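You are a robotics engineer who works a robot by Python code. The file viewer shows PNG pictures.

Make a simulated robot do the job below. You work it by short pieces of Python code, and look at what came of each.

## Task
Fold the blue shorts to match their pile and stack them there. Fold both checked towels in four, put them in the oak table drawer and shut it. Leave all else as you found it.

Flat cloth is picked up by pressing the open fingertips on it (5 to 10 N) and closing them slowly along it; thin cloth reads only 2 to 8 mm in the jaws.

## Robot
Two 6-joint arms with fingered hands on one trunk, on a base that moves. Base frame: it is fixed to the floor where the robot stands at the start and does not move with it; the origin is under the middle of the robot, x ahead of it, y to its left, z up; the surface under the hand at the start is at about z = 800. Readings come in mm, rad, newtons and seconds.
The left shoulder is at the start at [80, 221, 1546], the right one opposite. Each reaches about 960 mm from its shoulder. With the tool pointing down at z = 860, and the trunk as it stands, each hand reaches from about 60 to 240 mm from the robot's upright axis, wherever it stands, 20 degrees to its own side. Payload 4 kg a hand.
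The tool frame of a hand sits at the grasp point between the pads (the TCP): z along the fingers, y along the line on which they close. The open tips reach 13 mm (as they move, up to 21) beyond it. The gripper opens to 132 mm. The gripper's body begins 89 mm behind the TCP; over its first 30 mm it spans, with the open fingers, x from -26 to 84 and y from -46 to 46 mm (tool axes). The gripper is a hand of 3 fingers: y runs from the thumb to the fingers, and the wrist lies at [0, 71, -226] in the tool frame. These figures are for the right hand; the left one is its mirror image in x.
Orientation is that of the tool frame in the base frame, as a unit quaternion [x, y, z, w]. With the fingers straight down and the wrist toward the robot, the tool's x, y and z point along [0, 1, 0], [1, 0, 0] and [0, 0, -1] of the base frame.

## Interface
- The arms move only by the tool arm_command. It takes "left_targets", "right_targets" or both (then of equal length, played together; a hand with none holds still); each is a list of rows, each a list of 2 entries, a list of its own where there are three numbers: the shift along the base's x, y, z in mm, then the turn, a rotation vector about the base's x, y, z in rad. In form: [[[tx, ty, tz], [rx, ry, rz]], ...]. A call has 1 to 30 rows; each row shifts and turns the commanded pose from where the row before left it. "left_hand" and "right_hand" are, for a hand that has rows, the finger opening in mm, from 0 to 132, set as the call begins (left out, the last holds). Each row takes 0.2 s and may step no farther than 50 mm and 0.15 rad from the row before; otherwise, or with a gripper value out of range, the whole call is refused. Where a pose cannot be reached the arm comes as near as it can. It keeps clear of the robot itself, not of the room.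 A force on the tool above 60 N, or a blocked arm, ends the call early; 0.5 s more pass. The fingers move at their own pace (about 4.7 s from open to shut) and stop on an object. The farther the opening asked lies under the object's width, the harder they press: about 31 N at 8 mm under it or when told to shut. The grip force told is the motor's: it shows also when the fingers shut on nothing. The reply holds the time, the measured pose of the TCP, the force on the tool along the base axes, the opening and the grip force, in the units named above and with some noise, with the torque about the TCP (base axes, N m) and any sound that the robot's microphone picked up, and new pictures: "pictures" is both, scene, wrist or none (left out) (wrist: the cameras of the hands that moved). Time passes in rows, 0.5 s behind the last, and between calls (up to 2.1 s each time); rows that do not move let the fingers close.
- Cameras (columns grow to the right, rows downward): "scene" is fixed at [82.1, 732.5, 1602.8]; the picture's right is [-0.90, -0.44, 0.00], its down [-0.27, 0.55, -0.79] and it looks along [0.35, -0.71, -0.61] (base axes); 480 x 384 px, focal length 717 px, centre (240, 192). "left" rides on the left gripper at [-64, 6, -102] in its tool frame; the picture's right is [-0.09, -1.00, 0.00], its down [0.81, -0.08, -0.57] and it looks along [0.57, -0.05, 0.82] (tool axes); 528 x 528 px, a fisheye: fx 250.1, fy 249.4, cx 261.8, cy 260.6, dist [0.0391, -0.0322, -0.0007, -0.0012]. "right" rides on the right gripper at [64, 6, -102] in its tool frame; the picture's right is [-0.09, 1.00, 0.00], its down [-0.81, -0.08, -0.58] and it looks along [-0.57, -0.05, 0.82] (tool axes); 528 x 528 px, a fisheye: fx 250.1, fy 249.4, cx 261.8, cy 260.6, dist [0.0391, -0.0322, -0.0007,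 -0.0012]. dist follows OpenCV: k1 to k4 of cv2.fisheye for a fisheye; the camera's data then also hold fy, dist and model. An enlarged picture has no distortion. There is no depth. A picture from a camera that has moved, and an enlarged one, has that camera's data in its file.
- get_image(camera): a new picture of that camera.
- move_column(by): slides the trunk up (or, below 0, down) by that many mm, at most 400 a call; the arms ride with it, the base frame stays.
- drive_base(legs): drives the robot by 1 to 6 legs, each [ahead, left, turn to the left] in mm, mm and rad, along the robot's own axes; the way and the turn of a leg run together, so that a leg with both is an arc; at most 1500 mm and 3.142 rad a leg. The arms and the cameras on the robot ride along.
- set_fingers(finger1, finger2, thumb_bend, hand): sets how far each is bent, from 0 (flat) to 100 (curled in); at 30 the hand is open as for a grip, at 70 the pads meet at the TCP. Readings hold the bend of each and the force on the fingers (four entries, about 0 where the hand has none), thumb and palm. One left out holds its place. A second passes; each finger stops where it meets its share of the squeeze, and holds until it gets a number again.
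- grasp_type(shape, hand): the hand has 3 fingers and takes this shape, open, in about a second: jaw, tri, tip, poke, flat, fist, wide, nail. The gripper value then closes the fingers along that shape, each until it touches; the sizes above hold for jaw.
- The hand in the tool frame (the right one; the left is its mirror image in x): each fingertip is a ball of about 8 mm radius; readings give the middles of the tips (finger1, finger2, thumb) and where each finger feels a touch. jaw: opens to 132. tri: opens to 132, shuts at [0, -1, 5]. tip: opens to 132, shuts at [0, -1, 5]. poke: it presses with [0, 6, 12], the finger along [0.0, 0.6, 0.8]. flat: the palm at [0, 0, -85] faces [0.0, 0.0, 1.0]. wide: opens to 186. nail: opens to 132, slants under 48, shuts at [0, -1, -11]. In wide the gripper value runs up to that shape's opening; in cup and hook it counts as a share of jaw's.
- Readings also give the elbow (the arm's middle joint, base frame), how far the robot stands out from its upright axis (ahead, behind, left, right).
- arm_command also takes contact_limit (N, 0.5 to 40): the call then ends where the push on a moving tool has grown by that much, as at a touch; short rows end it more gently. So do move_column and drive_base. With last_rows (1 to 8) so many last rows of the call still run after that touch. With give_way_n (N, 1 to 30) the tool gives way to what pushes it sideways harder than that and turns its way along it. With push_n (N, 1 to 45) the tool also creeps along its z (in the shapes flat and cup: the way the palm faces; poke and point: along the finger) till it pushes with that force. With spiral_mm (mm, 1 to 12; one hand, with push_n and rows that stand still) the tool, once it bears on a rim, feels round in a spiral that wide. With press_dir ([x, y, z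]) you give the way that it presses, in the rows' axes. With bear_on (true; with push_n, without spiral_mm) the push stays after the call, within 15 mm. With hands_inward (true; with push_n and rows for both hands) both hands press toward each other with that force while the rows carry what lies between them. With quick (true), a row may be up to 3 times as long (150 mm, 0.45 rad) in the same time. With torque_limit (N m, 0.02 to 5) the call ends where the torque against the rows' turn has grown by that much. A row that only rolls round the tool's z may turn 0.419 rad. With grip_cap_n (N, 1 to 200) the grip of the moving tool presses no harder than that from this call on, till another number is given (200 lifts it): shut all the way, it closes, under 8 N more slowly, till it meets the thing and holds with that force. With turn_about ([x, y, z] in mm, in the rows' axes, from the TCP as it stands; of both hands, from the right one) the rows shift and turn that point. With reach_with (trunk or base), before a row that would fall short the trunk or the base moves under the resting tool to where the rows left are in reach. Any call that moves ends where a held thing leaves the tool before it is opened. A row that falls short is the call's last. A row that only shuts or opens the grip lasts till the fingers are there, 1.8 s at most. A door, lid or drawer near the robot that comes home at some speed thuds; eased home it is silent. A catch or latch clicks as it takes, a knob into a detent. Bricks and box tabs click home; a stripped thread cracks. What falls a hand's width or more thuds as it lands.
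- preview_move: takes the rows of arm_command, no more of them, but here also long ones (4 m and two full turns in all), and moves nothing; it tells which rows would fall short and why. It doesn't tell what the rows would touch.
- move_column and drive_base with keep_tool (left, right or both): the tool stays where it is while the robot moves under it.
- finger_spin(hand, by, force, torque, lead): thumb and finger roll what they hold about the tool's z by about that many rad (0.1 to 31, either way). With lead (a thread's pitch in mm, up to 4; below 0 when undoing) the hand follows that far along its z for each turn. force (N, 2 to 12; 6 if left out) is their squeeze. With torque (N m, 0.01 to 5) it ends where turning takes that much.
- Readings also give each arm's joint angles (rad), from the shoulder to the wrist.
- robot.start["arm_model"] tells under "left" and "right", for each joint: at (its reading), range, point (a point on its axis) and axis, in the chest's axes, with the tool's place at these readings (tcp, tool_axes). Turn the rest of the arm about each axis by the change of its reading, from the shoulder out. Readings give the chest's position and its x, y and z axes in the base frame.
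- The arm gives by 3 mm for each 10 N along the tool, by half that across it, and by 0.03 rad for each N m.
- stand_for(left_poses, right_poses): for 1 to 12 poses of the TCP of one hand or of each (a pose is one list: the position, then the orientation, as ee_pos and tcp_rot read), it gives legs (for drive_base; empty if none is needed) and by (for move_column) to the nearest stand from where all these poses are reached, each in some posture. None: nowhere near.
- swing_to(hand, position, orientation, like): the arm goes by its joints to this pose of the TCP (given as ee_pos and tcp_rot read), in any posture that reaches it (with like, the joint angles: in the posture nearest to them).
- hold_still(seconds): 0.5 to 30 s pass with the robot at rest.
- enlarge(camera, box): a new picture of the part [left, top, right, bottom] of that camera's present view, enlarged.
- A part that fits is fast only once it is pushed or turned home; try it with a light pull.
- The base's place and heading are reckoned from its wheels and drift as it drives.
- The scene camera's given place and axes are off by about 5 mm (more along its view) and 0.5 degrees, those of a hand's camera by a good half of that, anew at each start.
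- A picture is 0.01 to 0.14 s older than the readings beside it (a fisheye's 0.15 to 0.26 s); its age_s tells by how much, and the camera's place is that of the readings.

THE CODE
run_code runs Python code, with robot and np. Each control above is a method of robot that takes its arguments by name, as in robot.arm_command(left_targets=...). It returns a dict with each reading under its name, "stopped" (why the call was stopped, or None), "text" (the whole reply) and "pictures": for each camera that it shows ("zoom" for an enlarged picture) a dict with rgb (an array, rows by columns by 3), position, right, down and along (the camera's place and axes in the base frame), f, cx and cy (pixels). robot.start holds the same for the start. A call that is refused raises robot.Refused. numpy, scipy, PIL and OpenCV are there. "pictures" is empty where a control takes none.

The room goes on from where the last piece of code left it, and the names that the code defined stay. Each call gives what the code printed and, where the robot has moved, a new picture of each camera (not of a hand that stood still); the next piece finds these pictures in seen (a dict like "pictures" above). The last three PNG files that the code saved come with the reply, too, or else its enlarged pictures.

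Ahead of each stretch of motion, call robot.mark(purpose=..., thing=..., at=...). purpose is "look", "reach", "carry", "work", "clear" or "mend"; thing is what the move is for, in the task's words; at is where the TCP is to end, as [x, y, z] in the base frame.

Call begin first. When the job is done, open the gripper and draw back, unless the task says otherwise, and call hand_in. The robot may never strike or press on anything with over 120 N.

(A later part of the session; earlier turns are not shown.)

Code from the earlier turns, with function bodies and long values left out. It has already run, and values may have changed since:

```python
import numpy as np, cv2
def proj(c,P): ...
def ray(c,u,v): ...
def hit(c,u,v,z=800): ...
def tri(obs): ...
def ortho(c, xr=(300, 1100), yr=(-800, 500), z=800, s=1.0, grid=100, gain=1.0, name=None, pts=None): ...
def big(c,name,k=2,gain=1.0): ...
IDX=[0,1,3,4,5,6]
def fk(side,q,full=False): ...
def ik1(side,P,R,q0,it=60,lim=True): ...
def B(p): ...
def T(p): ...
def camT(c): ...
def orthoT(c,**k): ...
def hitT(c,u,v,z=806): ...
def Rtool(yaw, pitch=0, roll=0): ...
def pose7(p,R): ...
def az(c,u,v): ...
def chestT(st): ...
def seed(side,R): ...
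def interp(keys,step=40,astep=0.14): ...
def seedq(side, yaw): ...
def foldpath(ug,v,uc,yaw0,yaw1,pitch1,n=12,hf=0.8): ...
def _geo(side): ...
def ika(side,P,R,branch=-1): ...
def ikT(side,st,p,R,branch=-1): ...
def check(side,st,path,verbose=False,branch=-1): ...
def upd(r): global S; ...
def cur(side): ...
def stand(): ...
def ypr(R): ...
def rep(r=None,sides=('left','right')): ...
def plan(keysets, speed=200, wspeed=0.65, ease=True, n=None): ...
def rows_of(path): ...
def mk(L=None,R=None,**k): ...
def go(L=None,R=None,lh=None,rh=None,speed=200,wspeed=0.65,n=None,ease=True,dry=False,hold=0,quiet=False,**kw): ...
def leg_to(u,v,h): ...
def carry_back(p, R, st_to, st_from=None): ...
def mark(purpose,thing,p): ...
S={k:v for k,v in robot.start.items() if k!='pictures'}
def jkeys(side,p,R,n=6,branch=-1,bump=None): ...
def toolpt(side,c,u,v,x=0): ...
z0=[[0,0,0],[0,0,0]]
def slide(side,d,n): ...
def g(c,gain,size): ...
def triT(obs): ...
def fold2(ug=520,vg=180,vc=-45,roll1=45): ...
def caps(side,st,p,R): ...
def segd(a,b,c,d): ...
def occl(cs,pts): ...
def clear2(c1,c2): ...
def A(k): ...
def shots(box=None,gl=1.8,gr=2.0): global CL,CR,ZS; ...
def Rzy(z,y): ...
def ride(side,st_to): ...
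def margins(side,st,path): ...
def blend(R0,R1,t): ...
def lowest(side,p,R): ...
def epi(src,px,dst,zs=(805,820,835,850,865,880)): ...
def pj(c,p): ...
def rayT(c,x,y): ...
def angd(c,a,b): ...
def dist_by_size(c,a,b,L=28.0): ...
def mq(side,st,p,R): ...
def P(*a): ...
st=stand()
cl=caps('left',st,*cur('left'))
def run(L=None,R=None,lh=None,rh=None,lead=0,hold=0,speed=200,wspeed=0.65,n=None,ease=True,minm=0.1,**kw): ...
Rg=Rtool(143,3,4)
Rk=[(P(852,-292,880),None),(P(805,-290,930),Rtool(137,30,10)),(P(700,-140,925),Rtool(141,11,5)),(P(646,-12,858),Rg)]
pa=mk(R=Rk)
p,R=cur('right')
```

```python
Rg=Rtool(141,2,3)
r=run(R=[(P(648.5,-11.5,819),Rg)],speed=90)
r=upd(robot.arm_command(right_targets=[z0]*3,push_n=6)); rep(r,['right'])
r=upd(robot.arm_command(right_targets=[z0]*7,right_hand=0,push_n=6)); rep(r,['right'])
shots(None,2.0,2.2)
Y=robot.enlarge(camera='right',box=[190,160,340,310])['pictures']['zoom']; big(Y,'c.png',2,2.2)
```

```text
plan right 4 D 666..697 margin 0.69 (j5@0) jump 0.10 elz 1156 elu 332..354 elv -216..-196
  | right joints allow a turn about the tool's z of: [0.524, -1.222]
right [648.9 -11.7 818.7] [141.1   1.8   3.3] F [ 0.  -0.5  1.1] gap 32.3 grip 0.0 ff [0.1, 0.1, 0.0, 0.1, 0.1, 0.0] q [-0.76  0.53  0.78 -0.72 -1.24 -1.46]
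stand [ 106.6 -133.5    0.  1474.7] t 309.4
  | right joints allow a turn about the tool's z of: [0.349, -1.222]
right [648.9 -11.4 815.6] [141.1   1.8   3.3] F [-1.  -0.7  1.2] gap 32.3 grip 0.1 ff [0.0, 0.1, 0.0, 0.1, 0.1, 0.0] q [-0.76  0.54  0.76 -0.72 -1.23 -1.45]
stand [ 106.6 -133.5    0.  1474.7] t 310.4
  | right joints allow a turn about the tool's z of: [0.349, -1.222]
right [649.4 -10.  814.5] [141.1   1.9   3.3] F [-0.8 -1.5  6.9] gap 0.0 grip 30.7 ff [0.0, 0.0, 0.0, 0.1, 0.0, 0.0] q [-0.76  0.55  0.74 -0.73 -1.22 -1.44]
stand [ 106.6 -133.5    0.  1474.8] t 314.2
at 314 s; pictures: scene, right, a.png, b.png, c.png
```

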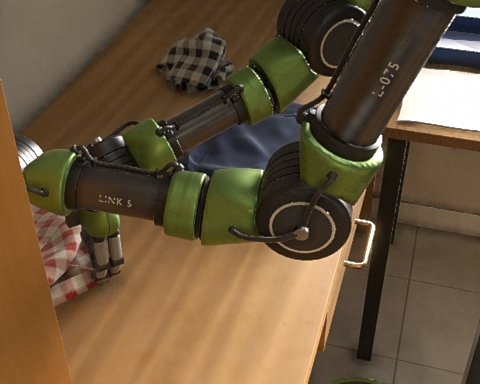

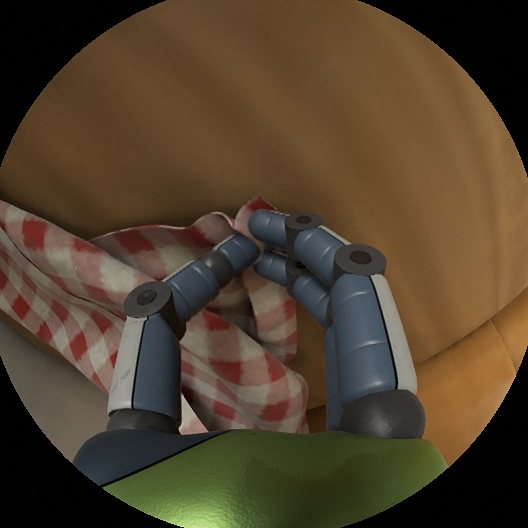

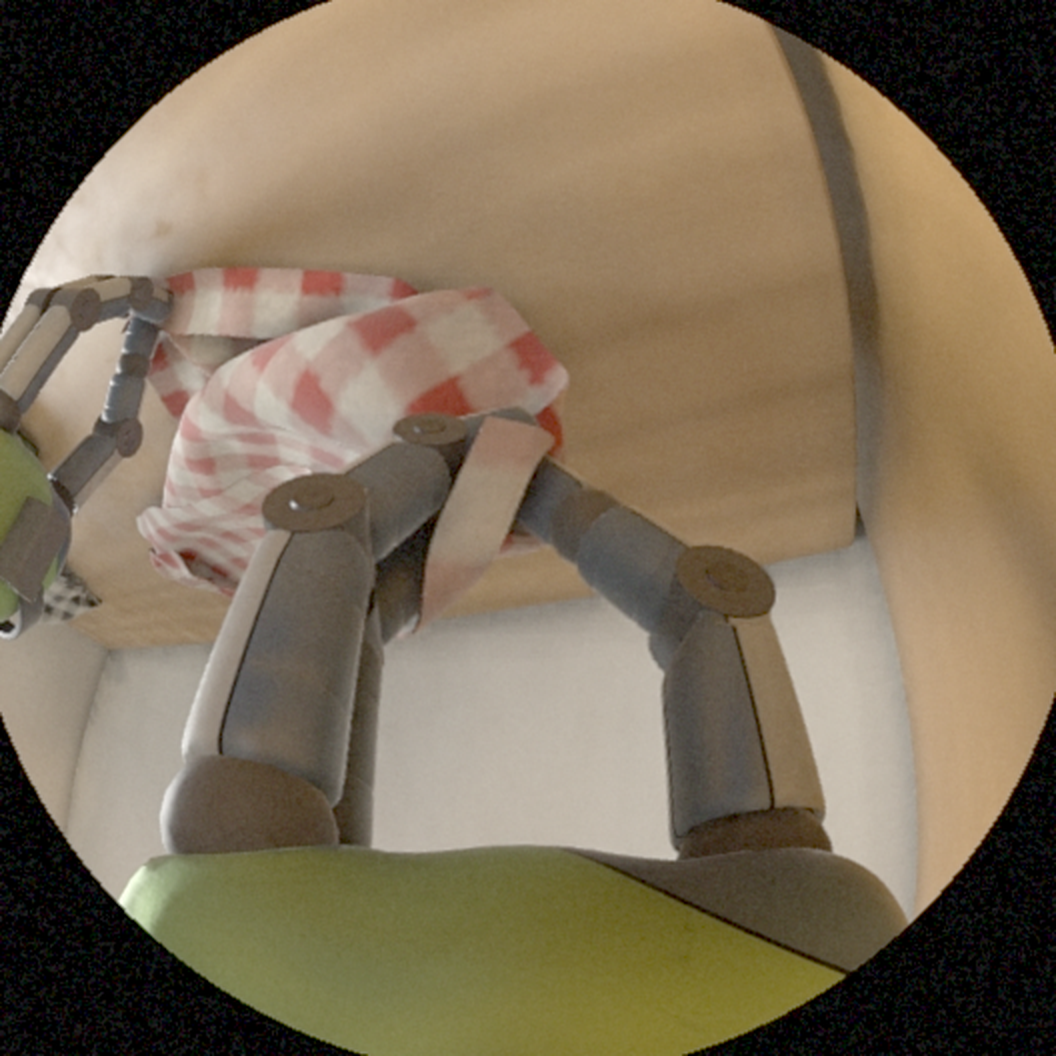

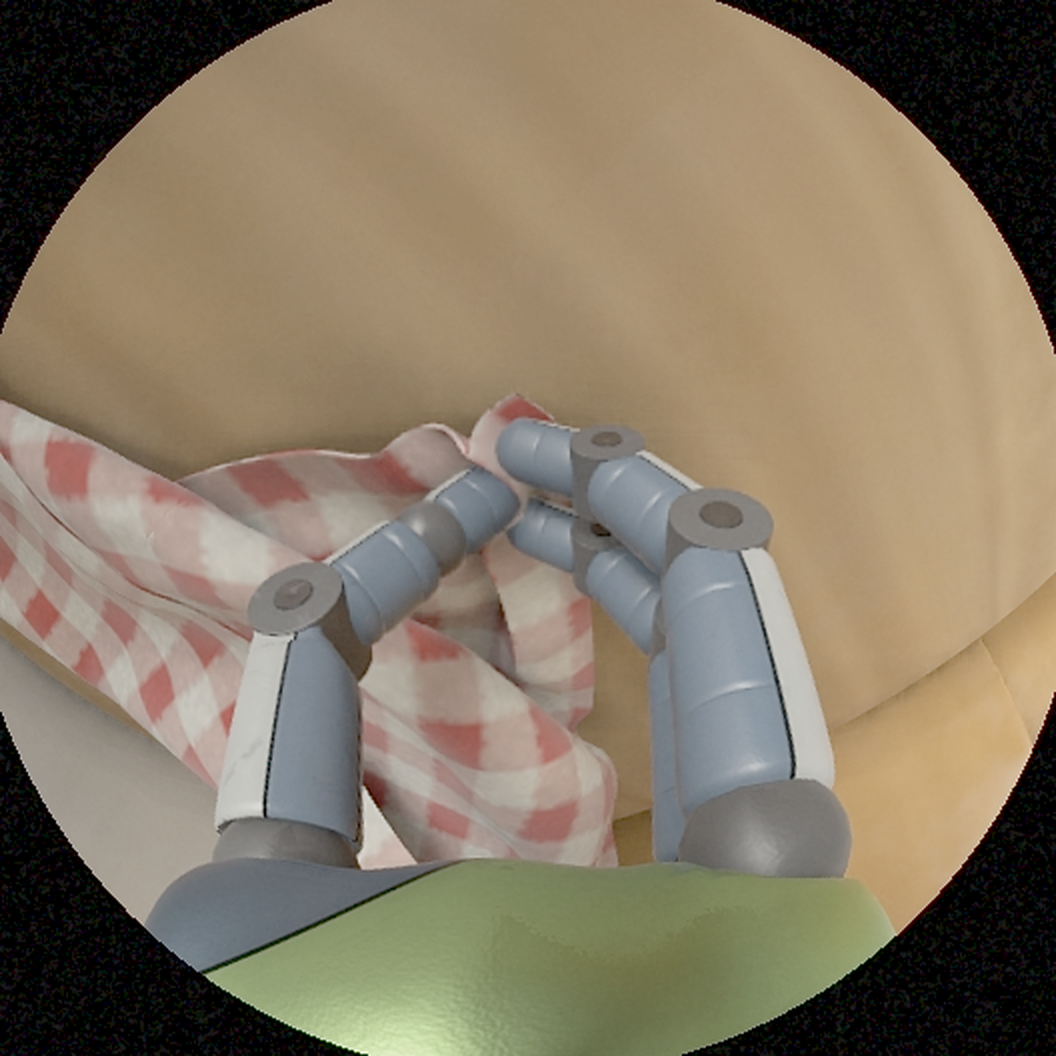

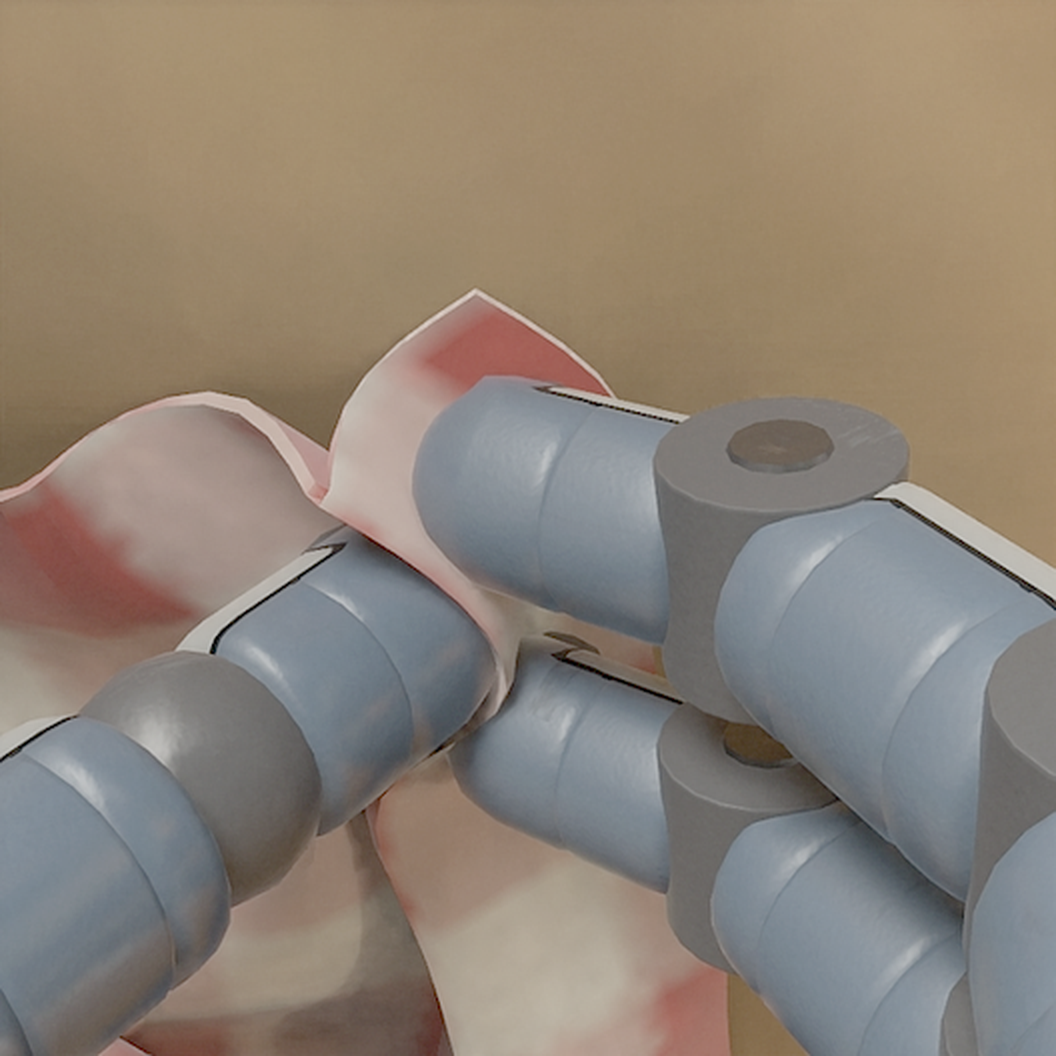

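```python
st=stand()
RLh=Rzy((.80,-.42,-.42),(.42,-.2,.85)); print(ypr(RLh))
l0=cur('left'); r0=cur('right')
RRh=Rtool(160,50,20)
Lk=[(P(765,125,960),blend(l0[1],RLh,.2)),(P(820,85,1130),blend(l0[1],RLh,.6)),(P(870,62,1335),RLh)]
Rk=[(P(680,-85,920),blend(r0[1],RRh,.25)),(P(790,-170,1125),blend(r0[1],RRh,.65)),(P(870,-205,1335),RRh)]
pa=mk(L=Lk,R=Rk)
for s in pa: print(s,check(s,st,pa[s]))
print([int(np.linalg.norm(a[0]-b[0])) for a,b in zip(pa['left'],pa['right'])])
print([round(clear2(caps('left',st,*a),caps('right',st,*b))) for a,b in zip(pa['left'],pa['right'])])
print('left wrist v',[int(ikT('left',st,*a)[3][1]) for a in pa['left']])
```

```text
[-25.1  62.3 -45. ]
left D 532..591 margin -0.11 (j5@17) jump 0.15 elz 1119 elu 309..481 elv 103..118
right D 489..701 margin 0.70 (j3@15) jump 0.24 elz 1119 elu 291..420 elv -291..-194
[208, 210, 217, 224, 230, 235, 239, 244, 248, 252, 255, 258, 260, 262, 264, 266, 267, 267]
[43, 50, 67, 84, 101, 118, 136, 154, 170, 181, 185, 189, 191, 194, 196, 197, 197, 196]
left wrist v [150, 150, 149, 149, 149, 150, 151, 151, 152, 152, 152, 153, 153, 152, 150, 148, 146, 144]
at 314 s; pictures: none, as the robot has not moved
```

```python
for z,y in [((.86,-.45,-.2),(.2,-.15,.95)),((.88,-.42,-.15),(0,-.4,.9)),((.82,-.45,-.3),(0.1,-.5,.85))]:
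    RLh=Rzy(z,y)
    Lk=[(P(765,125,960),blend(l0[1],RLh,.2)),(P(820,85,1130),blend(l0[1],RLh,.6)),(P(870,62,1325),RLh)]
    Rk=[(P(680,-85,920),blend(r0[1],RRh,.25)),(P(790,-170,1125),blend(r0[1],RRh,.65)),(P(870,-205,1325),RRh)]
    pa=mk(L=Lk,R=Rk); print(np.round(RLh.T,2).tolist(),len(pa['left']),check('left',st,pa['left']), max(int(ikT('left',st,*a)[3][1]) for a in pa['left']))
```

```text
[[0.47, 0.88, 0.04], [0.16, -0.13, 0.98], [0.87, -0.45, -0.2]] 18 D 505..591 margin 0.16 (j5@17) jump 0.15 elz 1119 elu 309..441 elv 103..122 172
[[0.45, 0.82, 0.36], [-0.03, -0.39, 0.92], [0.89, -0.43, -0.15]] 17 D 485..591 margin 0.32 (j5@16) jump 0.13 elz 1119 elu 309..422 elv 103..112 159
[[0.55, 0.75, 0.38], [0.06, -0.48, 0.88], [0.83, -0.46, -0.31]] 17 D 502..591 margin 0.16 (j5@16) jump 0.12 elz 1119 elu 309..449 elv 103..111 151
at 314 s; pictures: none, as the robot has not moved
```

```python
RLh=Rzy((.87,-.43,-.2),(0,-.4,.9))
mark('work','red checked towel',[870,-205,1325])
r=run(L=[(P(768,122,965),blend(l0[1],RLh,.25))],R=[(P(654,-18,835),r0[1]),(P(690,-95,940),blend(r0[1],RRh,.28))][1:],speed=130)
shots(None,2.0,2.2)
```

```text
plan left 8 D 563..591 margin 0.80 (j5@8) jump 0.04 elz 1119 elu 309..314 elv 103..105
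plan right 8 D 581..701 margin 0.71 (j5@6) jump 0.16 elz 1123 elu 295..358 elv -276..-194
  | left joints allow a turn about the tool's z of: [0.873, -1.571]
  | right joints allow a turn about the tool's z of: [1.396, -1.047]
left [768.8 122.  964.8] [-112.1   26.6  -28.4] F [-1.1 -0.7 -1.2] gap 0.0 grip 30.9 ff [0.0, 0.0, 0.0, 0.0, 0.1, 0.1] q [ 0.15  0.24  1.58 -0.16 -1.21 -1.82]
right [689.4 -96.1 937.4] [142.5  15.7   5.6] F [-0.9 -0.5  0.2] gap 0.0 grip 31.1 ff [0.0, 0.0, 0.0, 0.0, 0.1, 0.1] q [-0.63  0.25  1.5  -0.78 -1.3  -1.74]
stand [ 106.6 -133.5    0.  1474.7] t 316.6
at 317 s; pictures: scene, right, left, a.png, b.png, c.png
```

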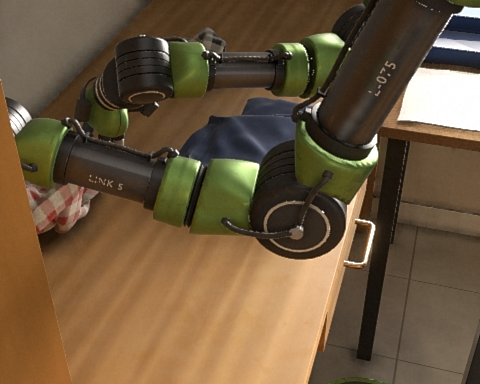

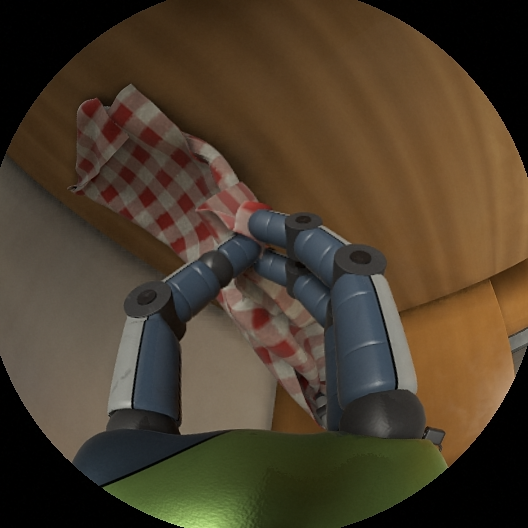

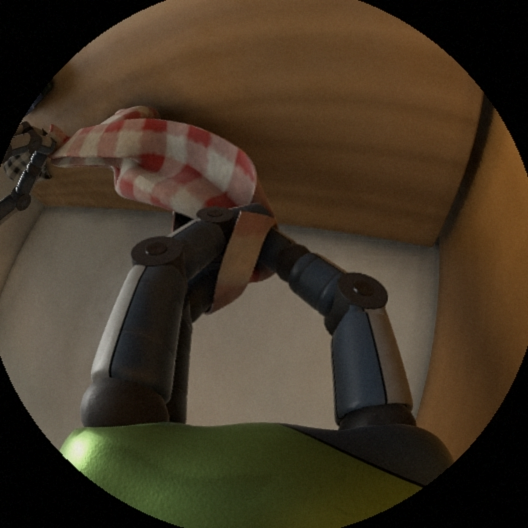

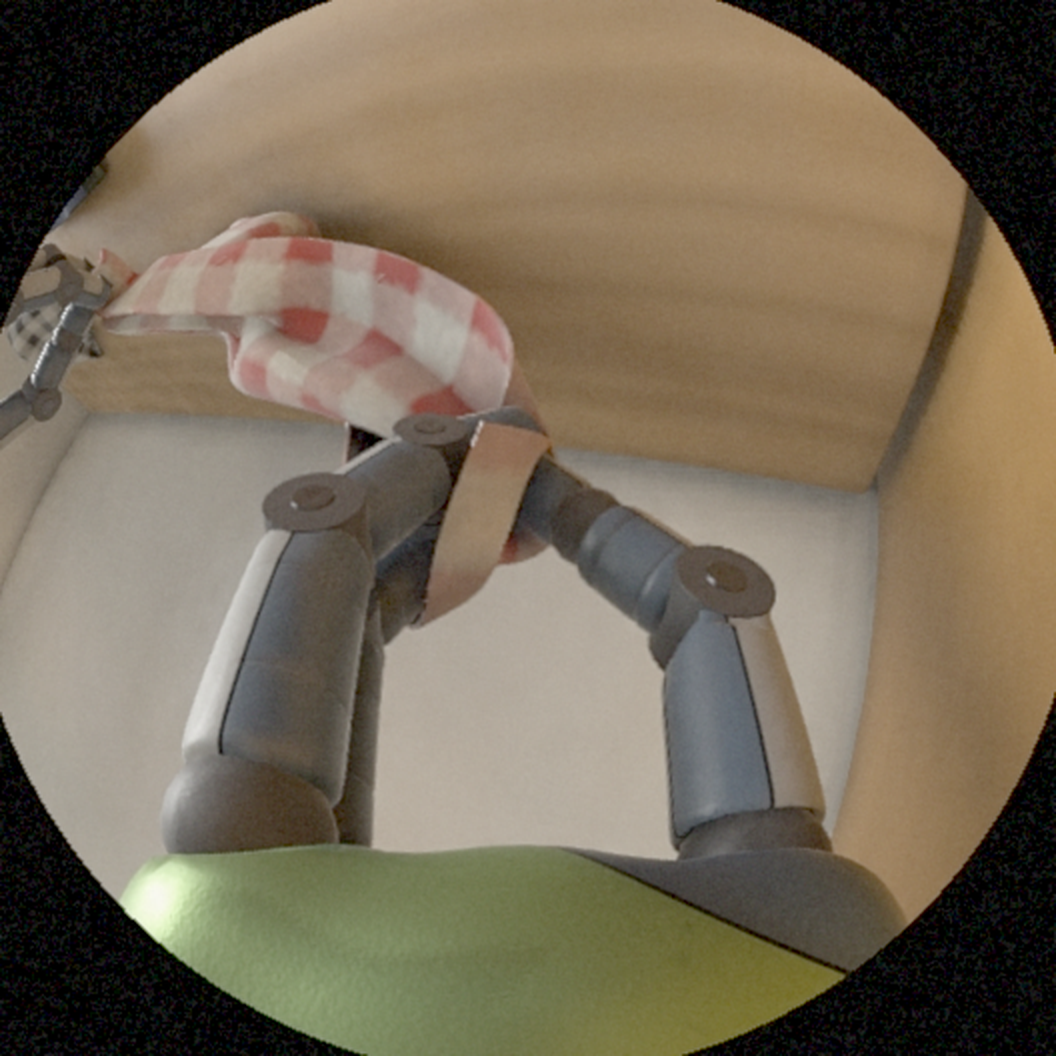

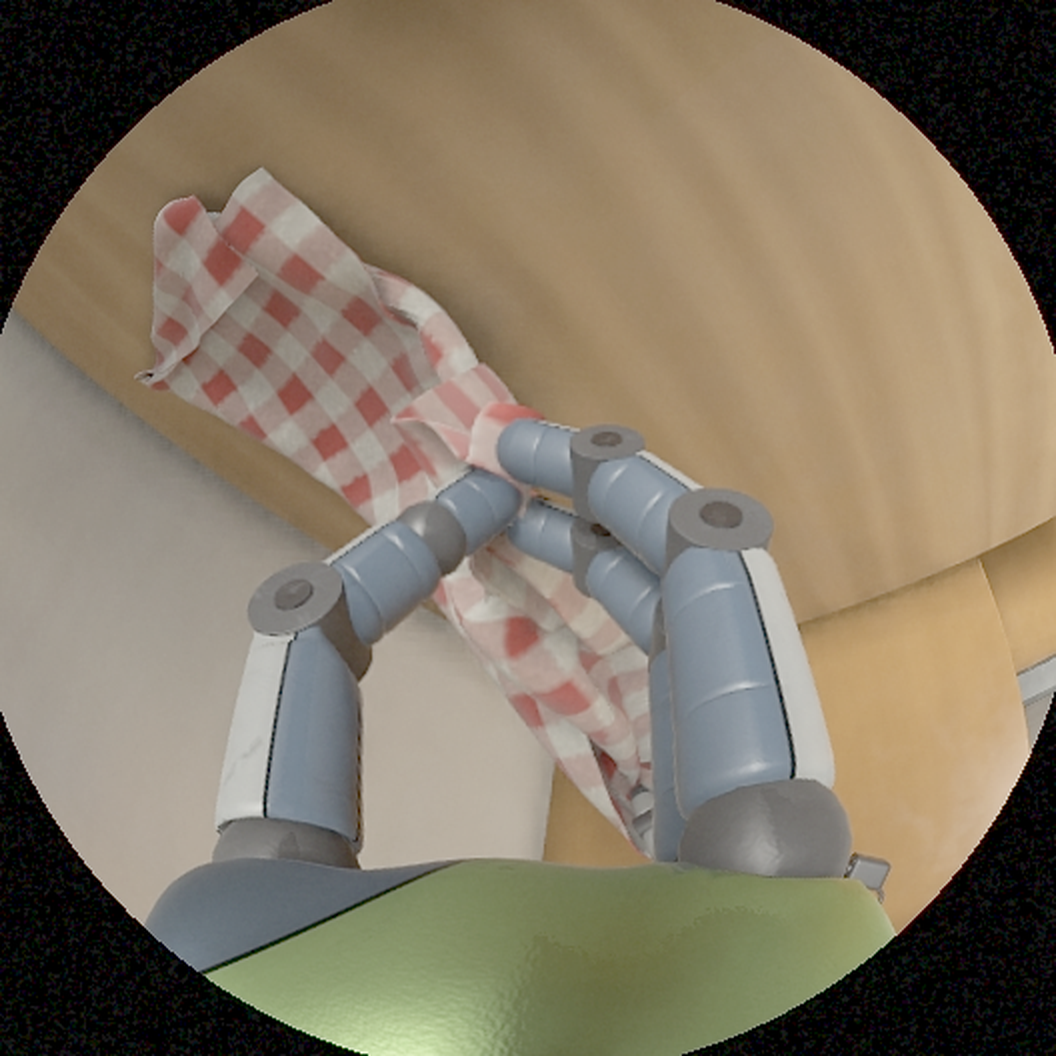

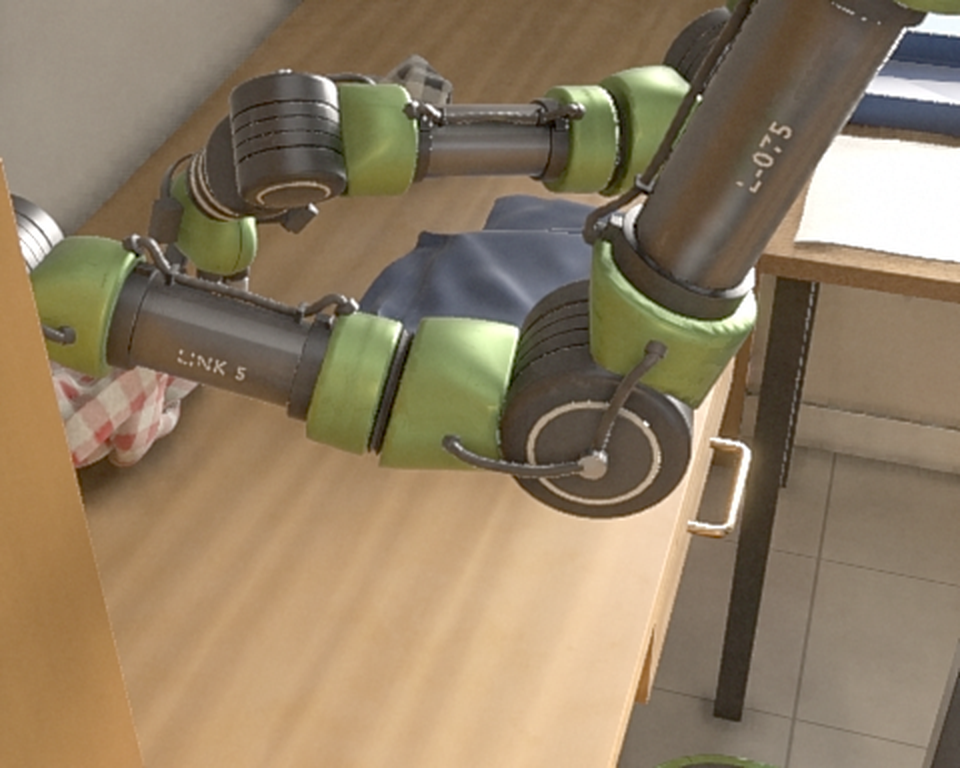

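```python
l1=cur('left'); r1=cur('right')
r=run(L=[(P(825,88,1140),blend(l1[1],RLh,.5)),(P(875,64,1325),RLh)],R=[(P(795,-172,1132),blend(r1[1],RRh,.5)),(P(875,-206,1325),RRh)],speed=190)
shots(None,2.0,2.2)
```

```text
plan left 13 D 495..563 margin 0.27 (j5@13) jump 0.12 elz 1121 elu 315..434 elv 105..113
plan right 13 D 494..582 margin 0.72 (j3@11) jump 0.07 elz 1122 elu 294..418 elv -289..-276
  | left joints allow a turn about the tool's z of: [1.92, -3.84]
  | right joints allow a turn about the tool's z of: [1.396, -0.524]
left [ 875.3   61.3 1325.9] [-89.5  77.2 -65.7] F [-2.3 -7.1  0.3] gap 0.0 grip 31.2 ff [0.1, 0.0, 0.1, 0.0, 0.0, 0.1] q [ 0.09  0.62  1.87  0.14 -1.75 -0.68]
right [ 875.7 -204.5 1325.8] [137.   51.7  19.9] F [-0.9  5.1  0.8] gap 0.0 grip 30.6 ff [0.0, 0.0, 0.1, 0.1, 0.0, 0.1] q [-0.29  0.59  1.87 -0.56 -1.07 -2.19]
stand [ 106.6 -133.5    0.  1474.7] t 320.2
at 321 s; pictures: scene, right, left, a.png, b.png, c.png
```

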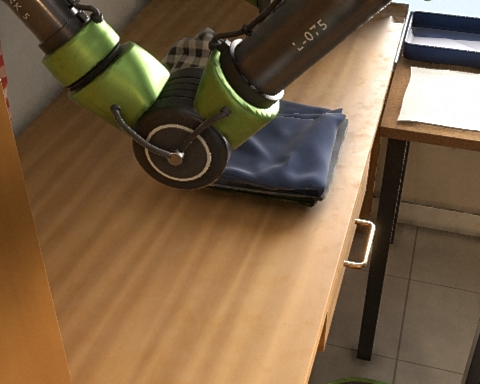

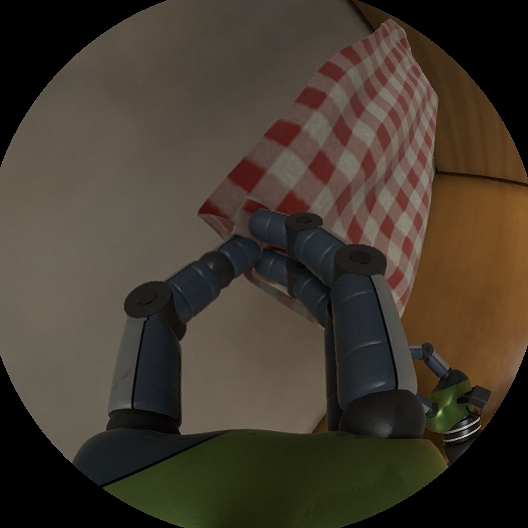

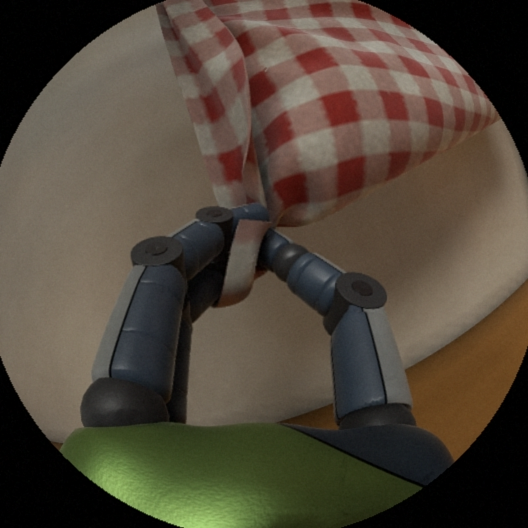

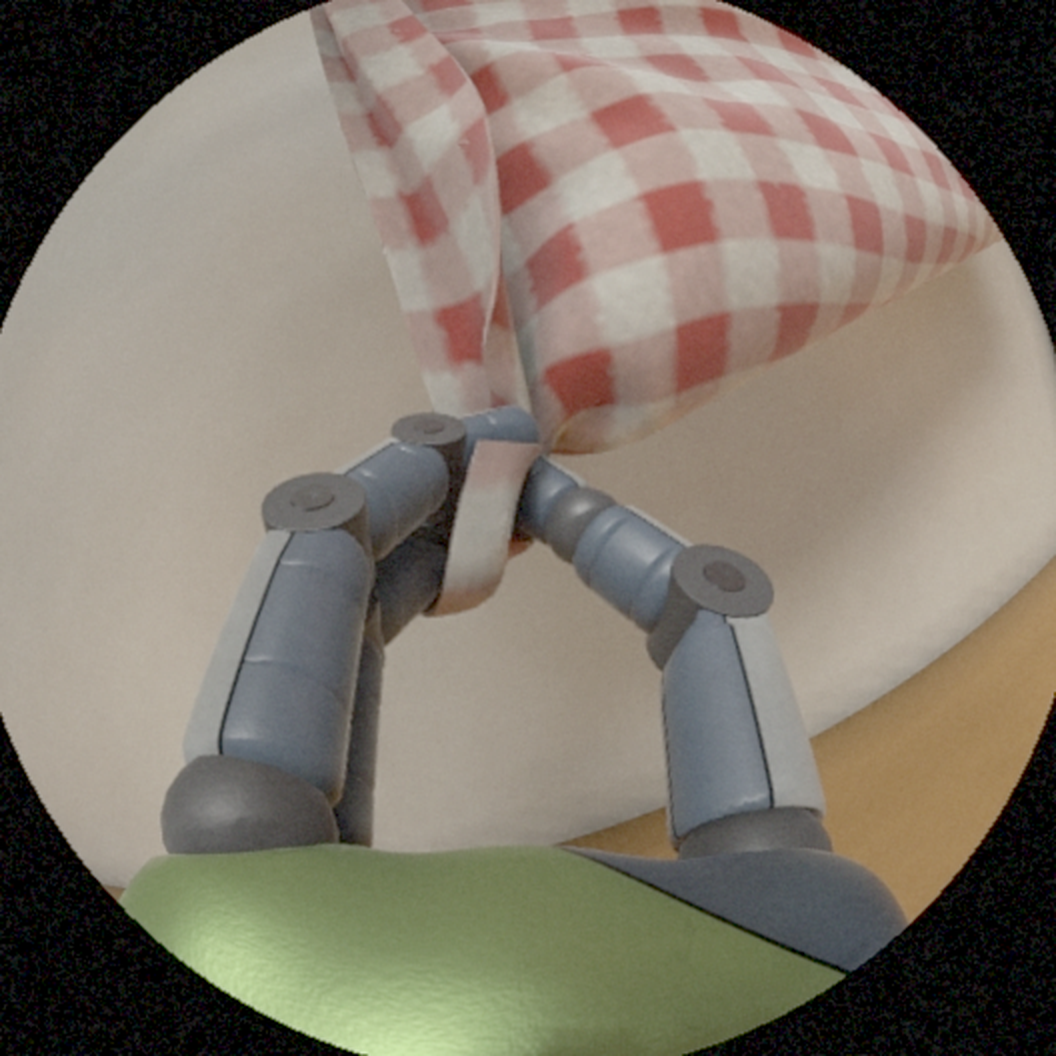

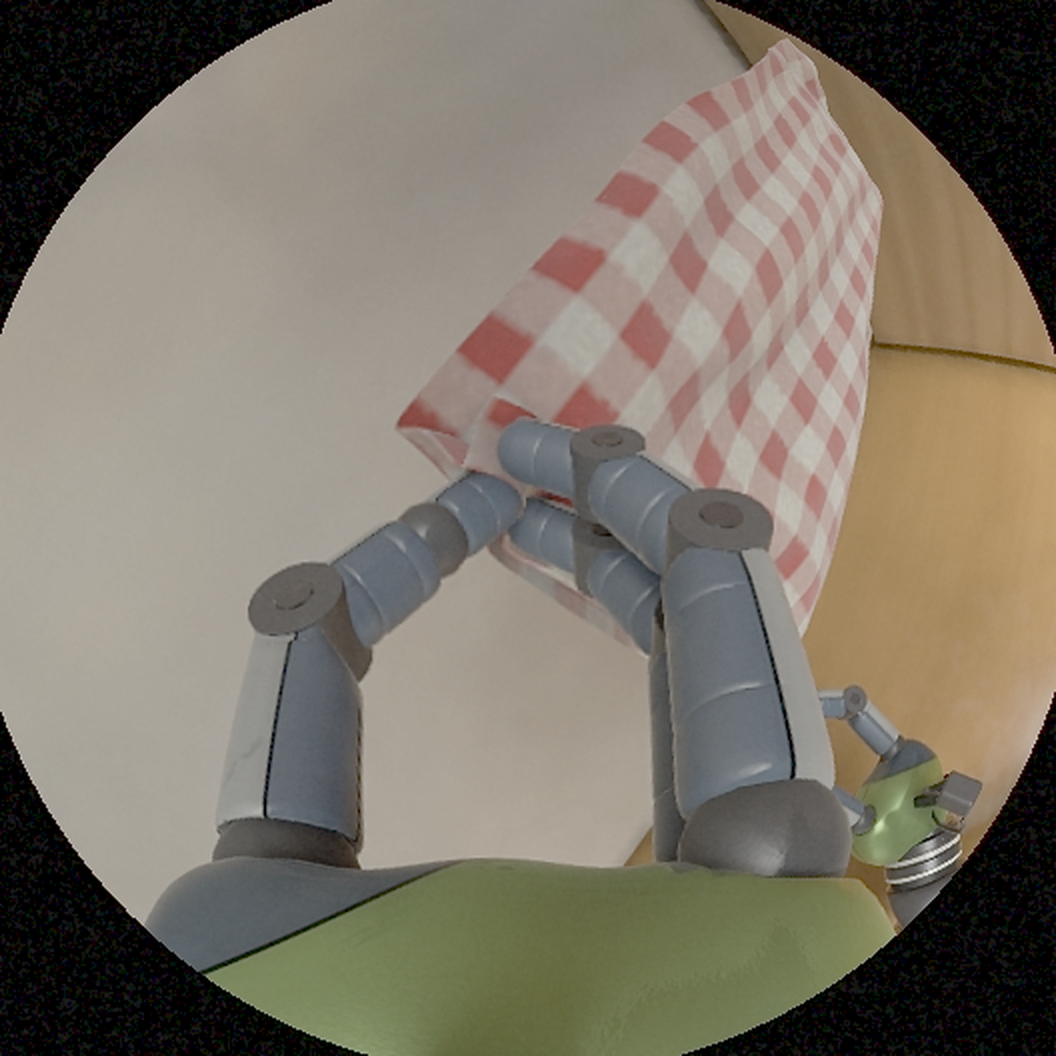

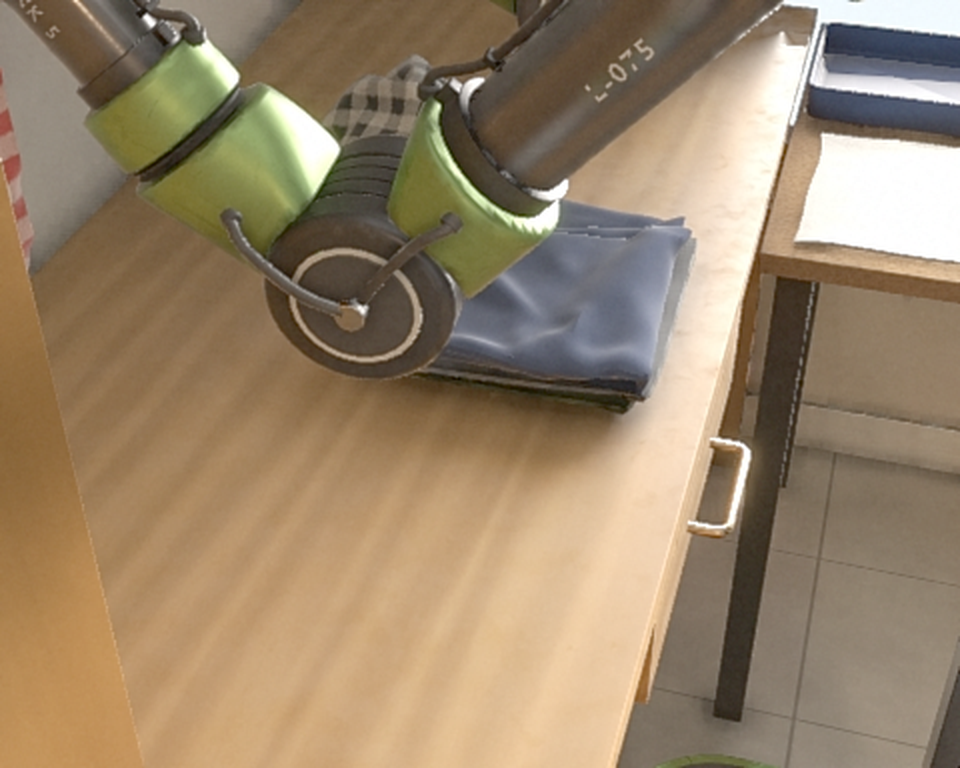

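```python
Z1=robot.enlarge(camera='right',box=[330,0,480,150])['pictures']['zoom']; big(Z1,'a.png',2,2.2)
Z2=robot.enlarge(camera='right',box=[250,0,528,330])['pictures']['zoom']; big(Z2,'b.png',2,2.2)
def hitU(c,x,y,u):
    o,d=rayT(c,x,y); return o+d*(u-o[0])/d[0]
def hitV(c,x,y,v):
    o,d=rayT(c,x,y); return o+d*(v-o[1])/d[1]
for u in (875,890,905): print(u,np.round(hitU(CR,783,40,u)),np.round(hitU(CR,882,200,u)))
print(np.round(hitV(CR,783,40,-228)),np.round(hitV(CR,882,200,85)))
```

```text
875 [ 875. -218. 1029.] [875. -67. 973.]
890 [ 890. -209.  978.] [890. -34. 914.]
905 [ 905. -200.  928.] [905.  -1. 854.]
[ 859. -228. 1084.] [944.  85. 698.]
at 323 s; pictures: a.png, b.png
```

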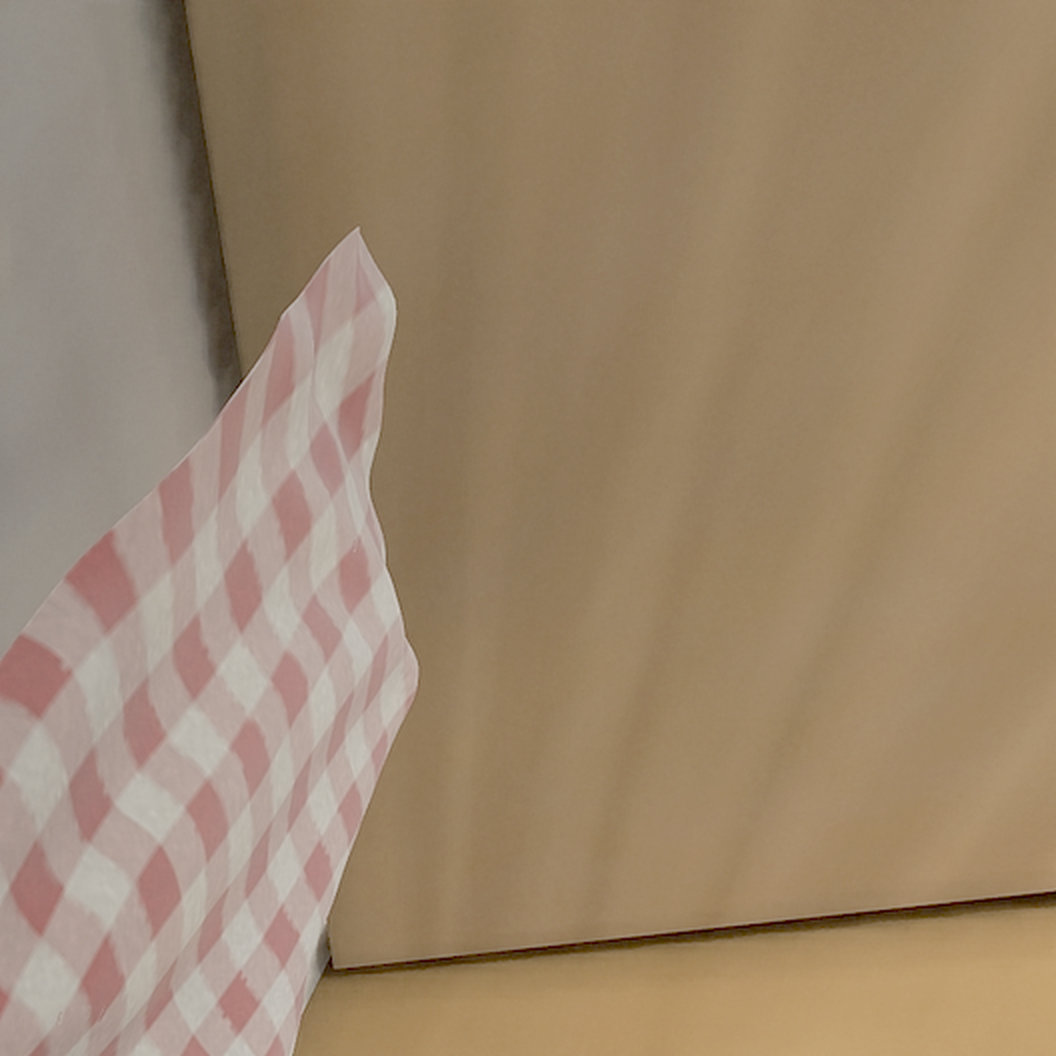

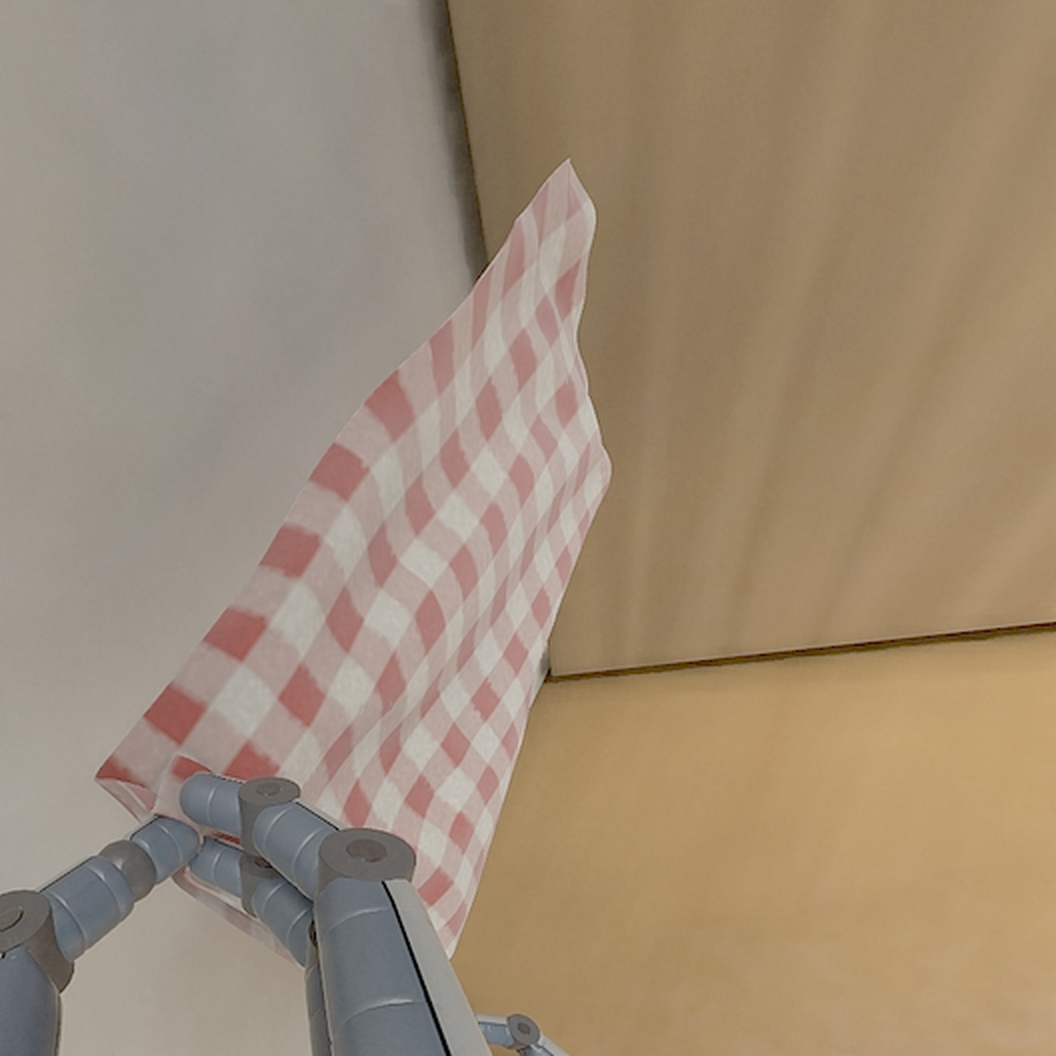

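```python
l1=cur('left'); r1=cur('right')
RLl=Rtool(-28,35,-22); RRl=Rtool(158,24,16)
vl,vr=58,-202
Lk=[(P(868,vl,1275),blend(l1[1],RLl,.06)),(P(735,vl,1160),blend(l1[1],RLl,.3)),(P(560,vl,1000),blend(l1[1],RLl,.65)),(P(440,vl,890),blend(l1[1],RLl,.93)),(P(365,vl,852),RLl)]
Rk=[(P(868,vr,1275),blend(r1[1],RRl,.03)),(P(735,vr,1160),blend(r1[1],RRl,.25)),(P(560,vr,1000),blend(r1[1],RRl,.6)),(P(440,vr,890),blend(r1[1],RRl,.9)),(P(365,vr,852),RRl)]
go(L=Lk,R=Rk,speed=170,dry=True)
pa=mk(L=Lk,R=Rk,speed=170); st=stand()
print([round(clear2(caps('left',st,*a),caps('right',st,*b))) for a,b in zip(pa['left'],pa['right'])])
print(lowest('left',*pa['left'][-1]),lowest('right',*pa['right'][-1]))
print(np.round([ikT('right',st,*a)[0][IDX] for a in pa['right']],2))
```

```text
plan left 22 rows D 375..498 margin 0.21 (j5@8) jump 0.08 elz 1097 elu -33..435 elv 35..109
plan right 22 rows D 395..499 margin 0.37 (j3@12) jump 0.18 elz 1097 elu 75..419 elv -542..-285
left hand would fall short: row 21, 22 (row 21: the arm would meet the robot's body; short by 26.0 mm and 0.017 rad; the last pose is in reach with the trunk moved by 100.0 mm; with reach_with the robot looks for a place from which the rows are in reach)
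left fingertips at the last pose, as now bent (base frame): [[354.0, 106.0, 851.0], [358.0, 130.0, 849.0], [350.0, 119.0, 848.0]]
right fingertips at the last pose, as now bent (base frame): [[387.0, -148.0, 840.0], [392.0, -127.0, 850.0], [399.0, -142.0, 850.0]]
[196, 193, 190, 190, 189, 189, 189, 189, 189, 188, 188, 188, 188, 188, 188, 188, 187, 187, 187, 187, 187, 187, 187]
836.7821750850215 831.739301522264
[[-0.29  0.6   1.83 -0.56 -1.05 -2.18]
 [-0.29  0.57  1.83 -0.58 -1.03 -2.16]
 [-0.3   0.51  1.82 -0.6  -0.98 -2.12]
 [-0.3   0.45  1.85 -0.6  -0.97 -2.11]
 [-0.31  0.38  1.9  -0.61 -0.98 -2.1 ]
 [-0.33  0.29  1.98 -0.62 -0.99 -2.09]
 [-0.35  0.2   2.05 -0.64 -1.   -2.07]
 [-0.38  0.12  2.1  -0.66 -1.   -2.05]
 [-0.4   0.04  2.14 -0.68 -0.99 -2.02]
 [-0.42 -0.03  2.16 -0.7  -0.98 -1.98]
 [-0.45 -0.11  2.18 -0.74 -0.97 -1.93]
 [-0.48 -0.18  2.19 -0.77 -0.96 -1.87]
 [-0.51 -0.25  2.19 -0.81 -0.95 -1.81]
 [-0.55 -0.32  2.19 -0.86 -0.94 -1.73]
 [-0.59 -0.38  2.18 -0.91 -0.94 -1.65]
 [-0.64 -0.43  2.16 -0.95 -0.94 -1.57]
 [-0.7  -0.48  2.13 -0.99 -0.95 -1.49]
 [-0.76 -0.52  2.1  -1.03 -0.97 -1.4 ]
 [-0.84 -0.55  2.07 -1.06 -1.01 -1.31]
 [-0.93 -0.58  2.03 -1.08 -1.07 -1.21]
 [-1.07 -0.61  2.01 -1.09 -1.16 -1.1 ]
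 [-1.25 -0.63  1.98 -1.09 -1.29 -0.98]
 [-1.35 -0.63  1.96 -1.07 -1.36 -0.92]]
at 323 s; pictures: scene
```

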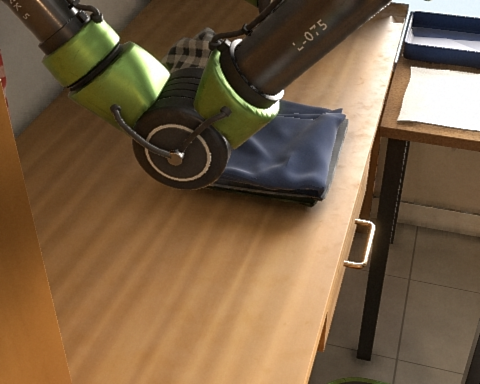

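```python
RLl=Rtool(-38,20,-22); RRl=Rtool(158,16,14)
Lk=[(P(868,vl,1275),blend(l1[1],RLl,.05)),(P(735,vl,1160),blend(l1[1],RLl,.22)),(P(560,vl,1000),blend(l1[1],RLl,.52)),(P(445,vl,895),blend(l1[1],RLl,.82)),(P(375,vl,852),RLl)]
Rk=[(P(868,vr,1275),blend(r1[1],RRl,.03)),(P(735,vr,1160),blend(r1[1],RRl,.25)),(P(560,vr,1000),blend(r1[1],RRl,.6)),(P(445,vr,895),blend(r1[1],RRl,.88)),(P(375,vr,852),RRl)]
_=go(L=Lk,R=Rk,speed=170,dry=True)
```

```text
plan left 22 rows D 378..498 margin 0.22 (j5@9) jump 0.08 elz 1097 elu 13..435 elv 67..109
plan right 22 rows D 392..499 margin 0.36 (j3@13) jump 0.12 elz 1098 elu 75..419 elv -521..-285
every row is in reach
left fingertips at the last pose, as now bent (base frame): [[360.0, 107.0, 849.0], [370.0, 129.0, 848.0], [360.0, 121.0, 848.0]]
right fingertips at the last pose, as now bent (base frame): [[396.0, -148.0, 842.0], [402.0, -126.0, 849.0], [409.0, -140.0, 849.0]]
at 323 s; pictures: scene
```

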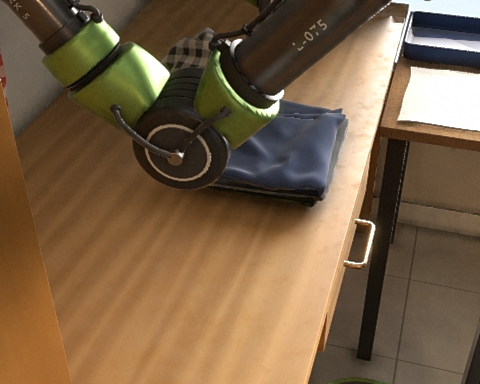

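```python
mark('work','red checked towel',[375,vr,852])
r=run(L=Lk,R=Rk,speed=170)
shots(None,2.0,2.2)
```

```text
plan left 22 D 378..498 margin 0.22 (j5@9) jump 0.08 elz 1097 elu 13..435 elv 67..109
plan right 22 D 392..499 margin 0.36 (j3@13) jump 0.12 elz 1098 elu 75..419 elv -521..-285
  | left joints allow a turn about the tool's z of: [1.745, -0.175]
  | right joints allow a turn about the tool's z of: [4.887, -0.873]
left [374.   59.2 851.6] [-32.5  21.6 -21.7] F [ 0.2 -3.1  0.1] gap 0.0 grip 30.9 ff [0.0, 0.1, 0.0, 0.1, 0.0, 0.0] q [ 0.11 -0.59  2.1  -0.06 -1.71 -0.75]
right [ 374.3 -203.4  852. ] [154.1  16.7  14. ] F [-0.6  1.9  1.2] gap 0.0 grip 31.1 ff [0.0, 0.0, 0.1, 0.0, 0.0, 0.0] q [-1.15 -0.62  2.02 -0.93 -1.24 -1.18]
stand [ 106.6 -133.5    0.  1474.7] t 327.8
at 328 s; pictures: scene, right, left, a.png, b.png, c.png
```

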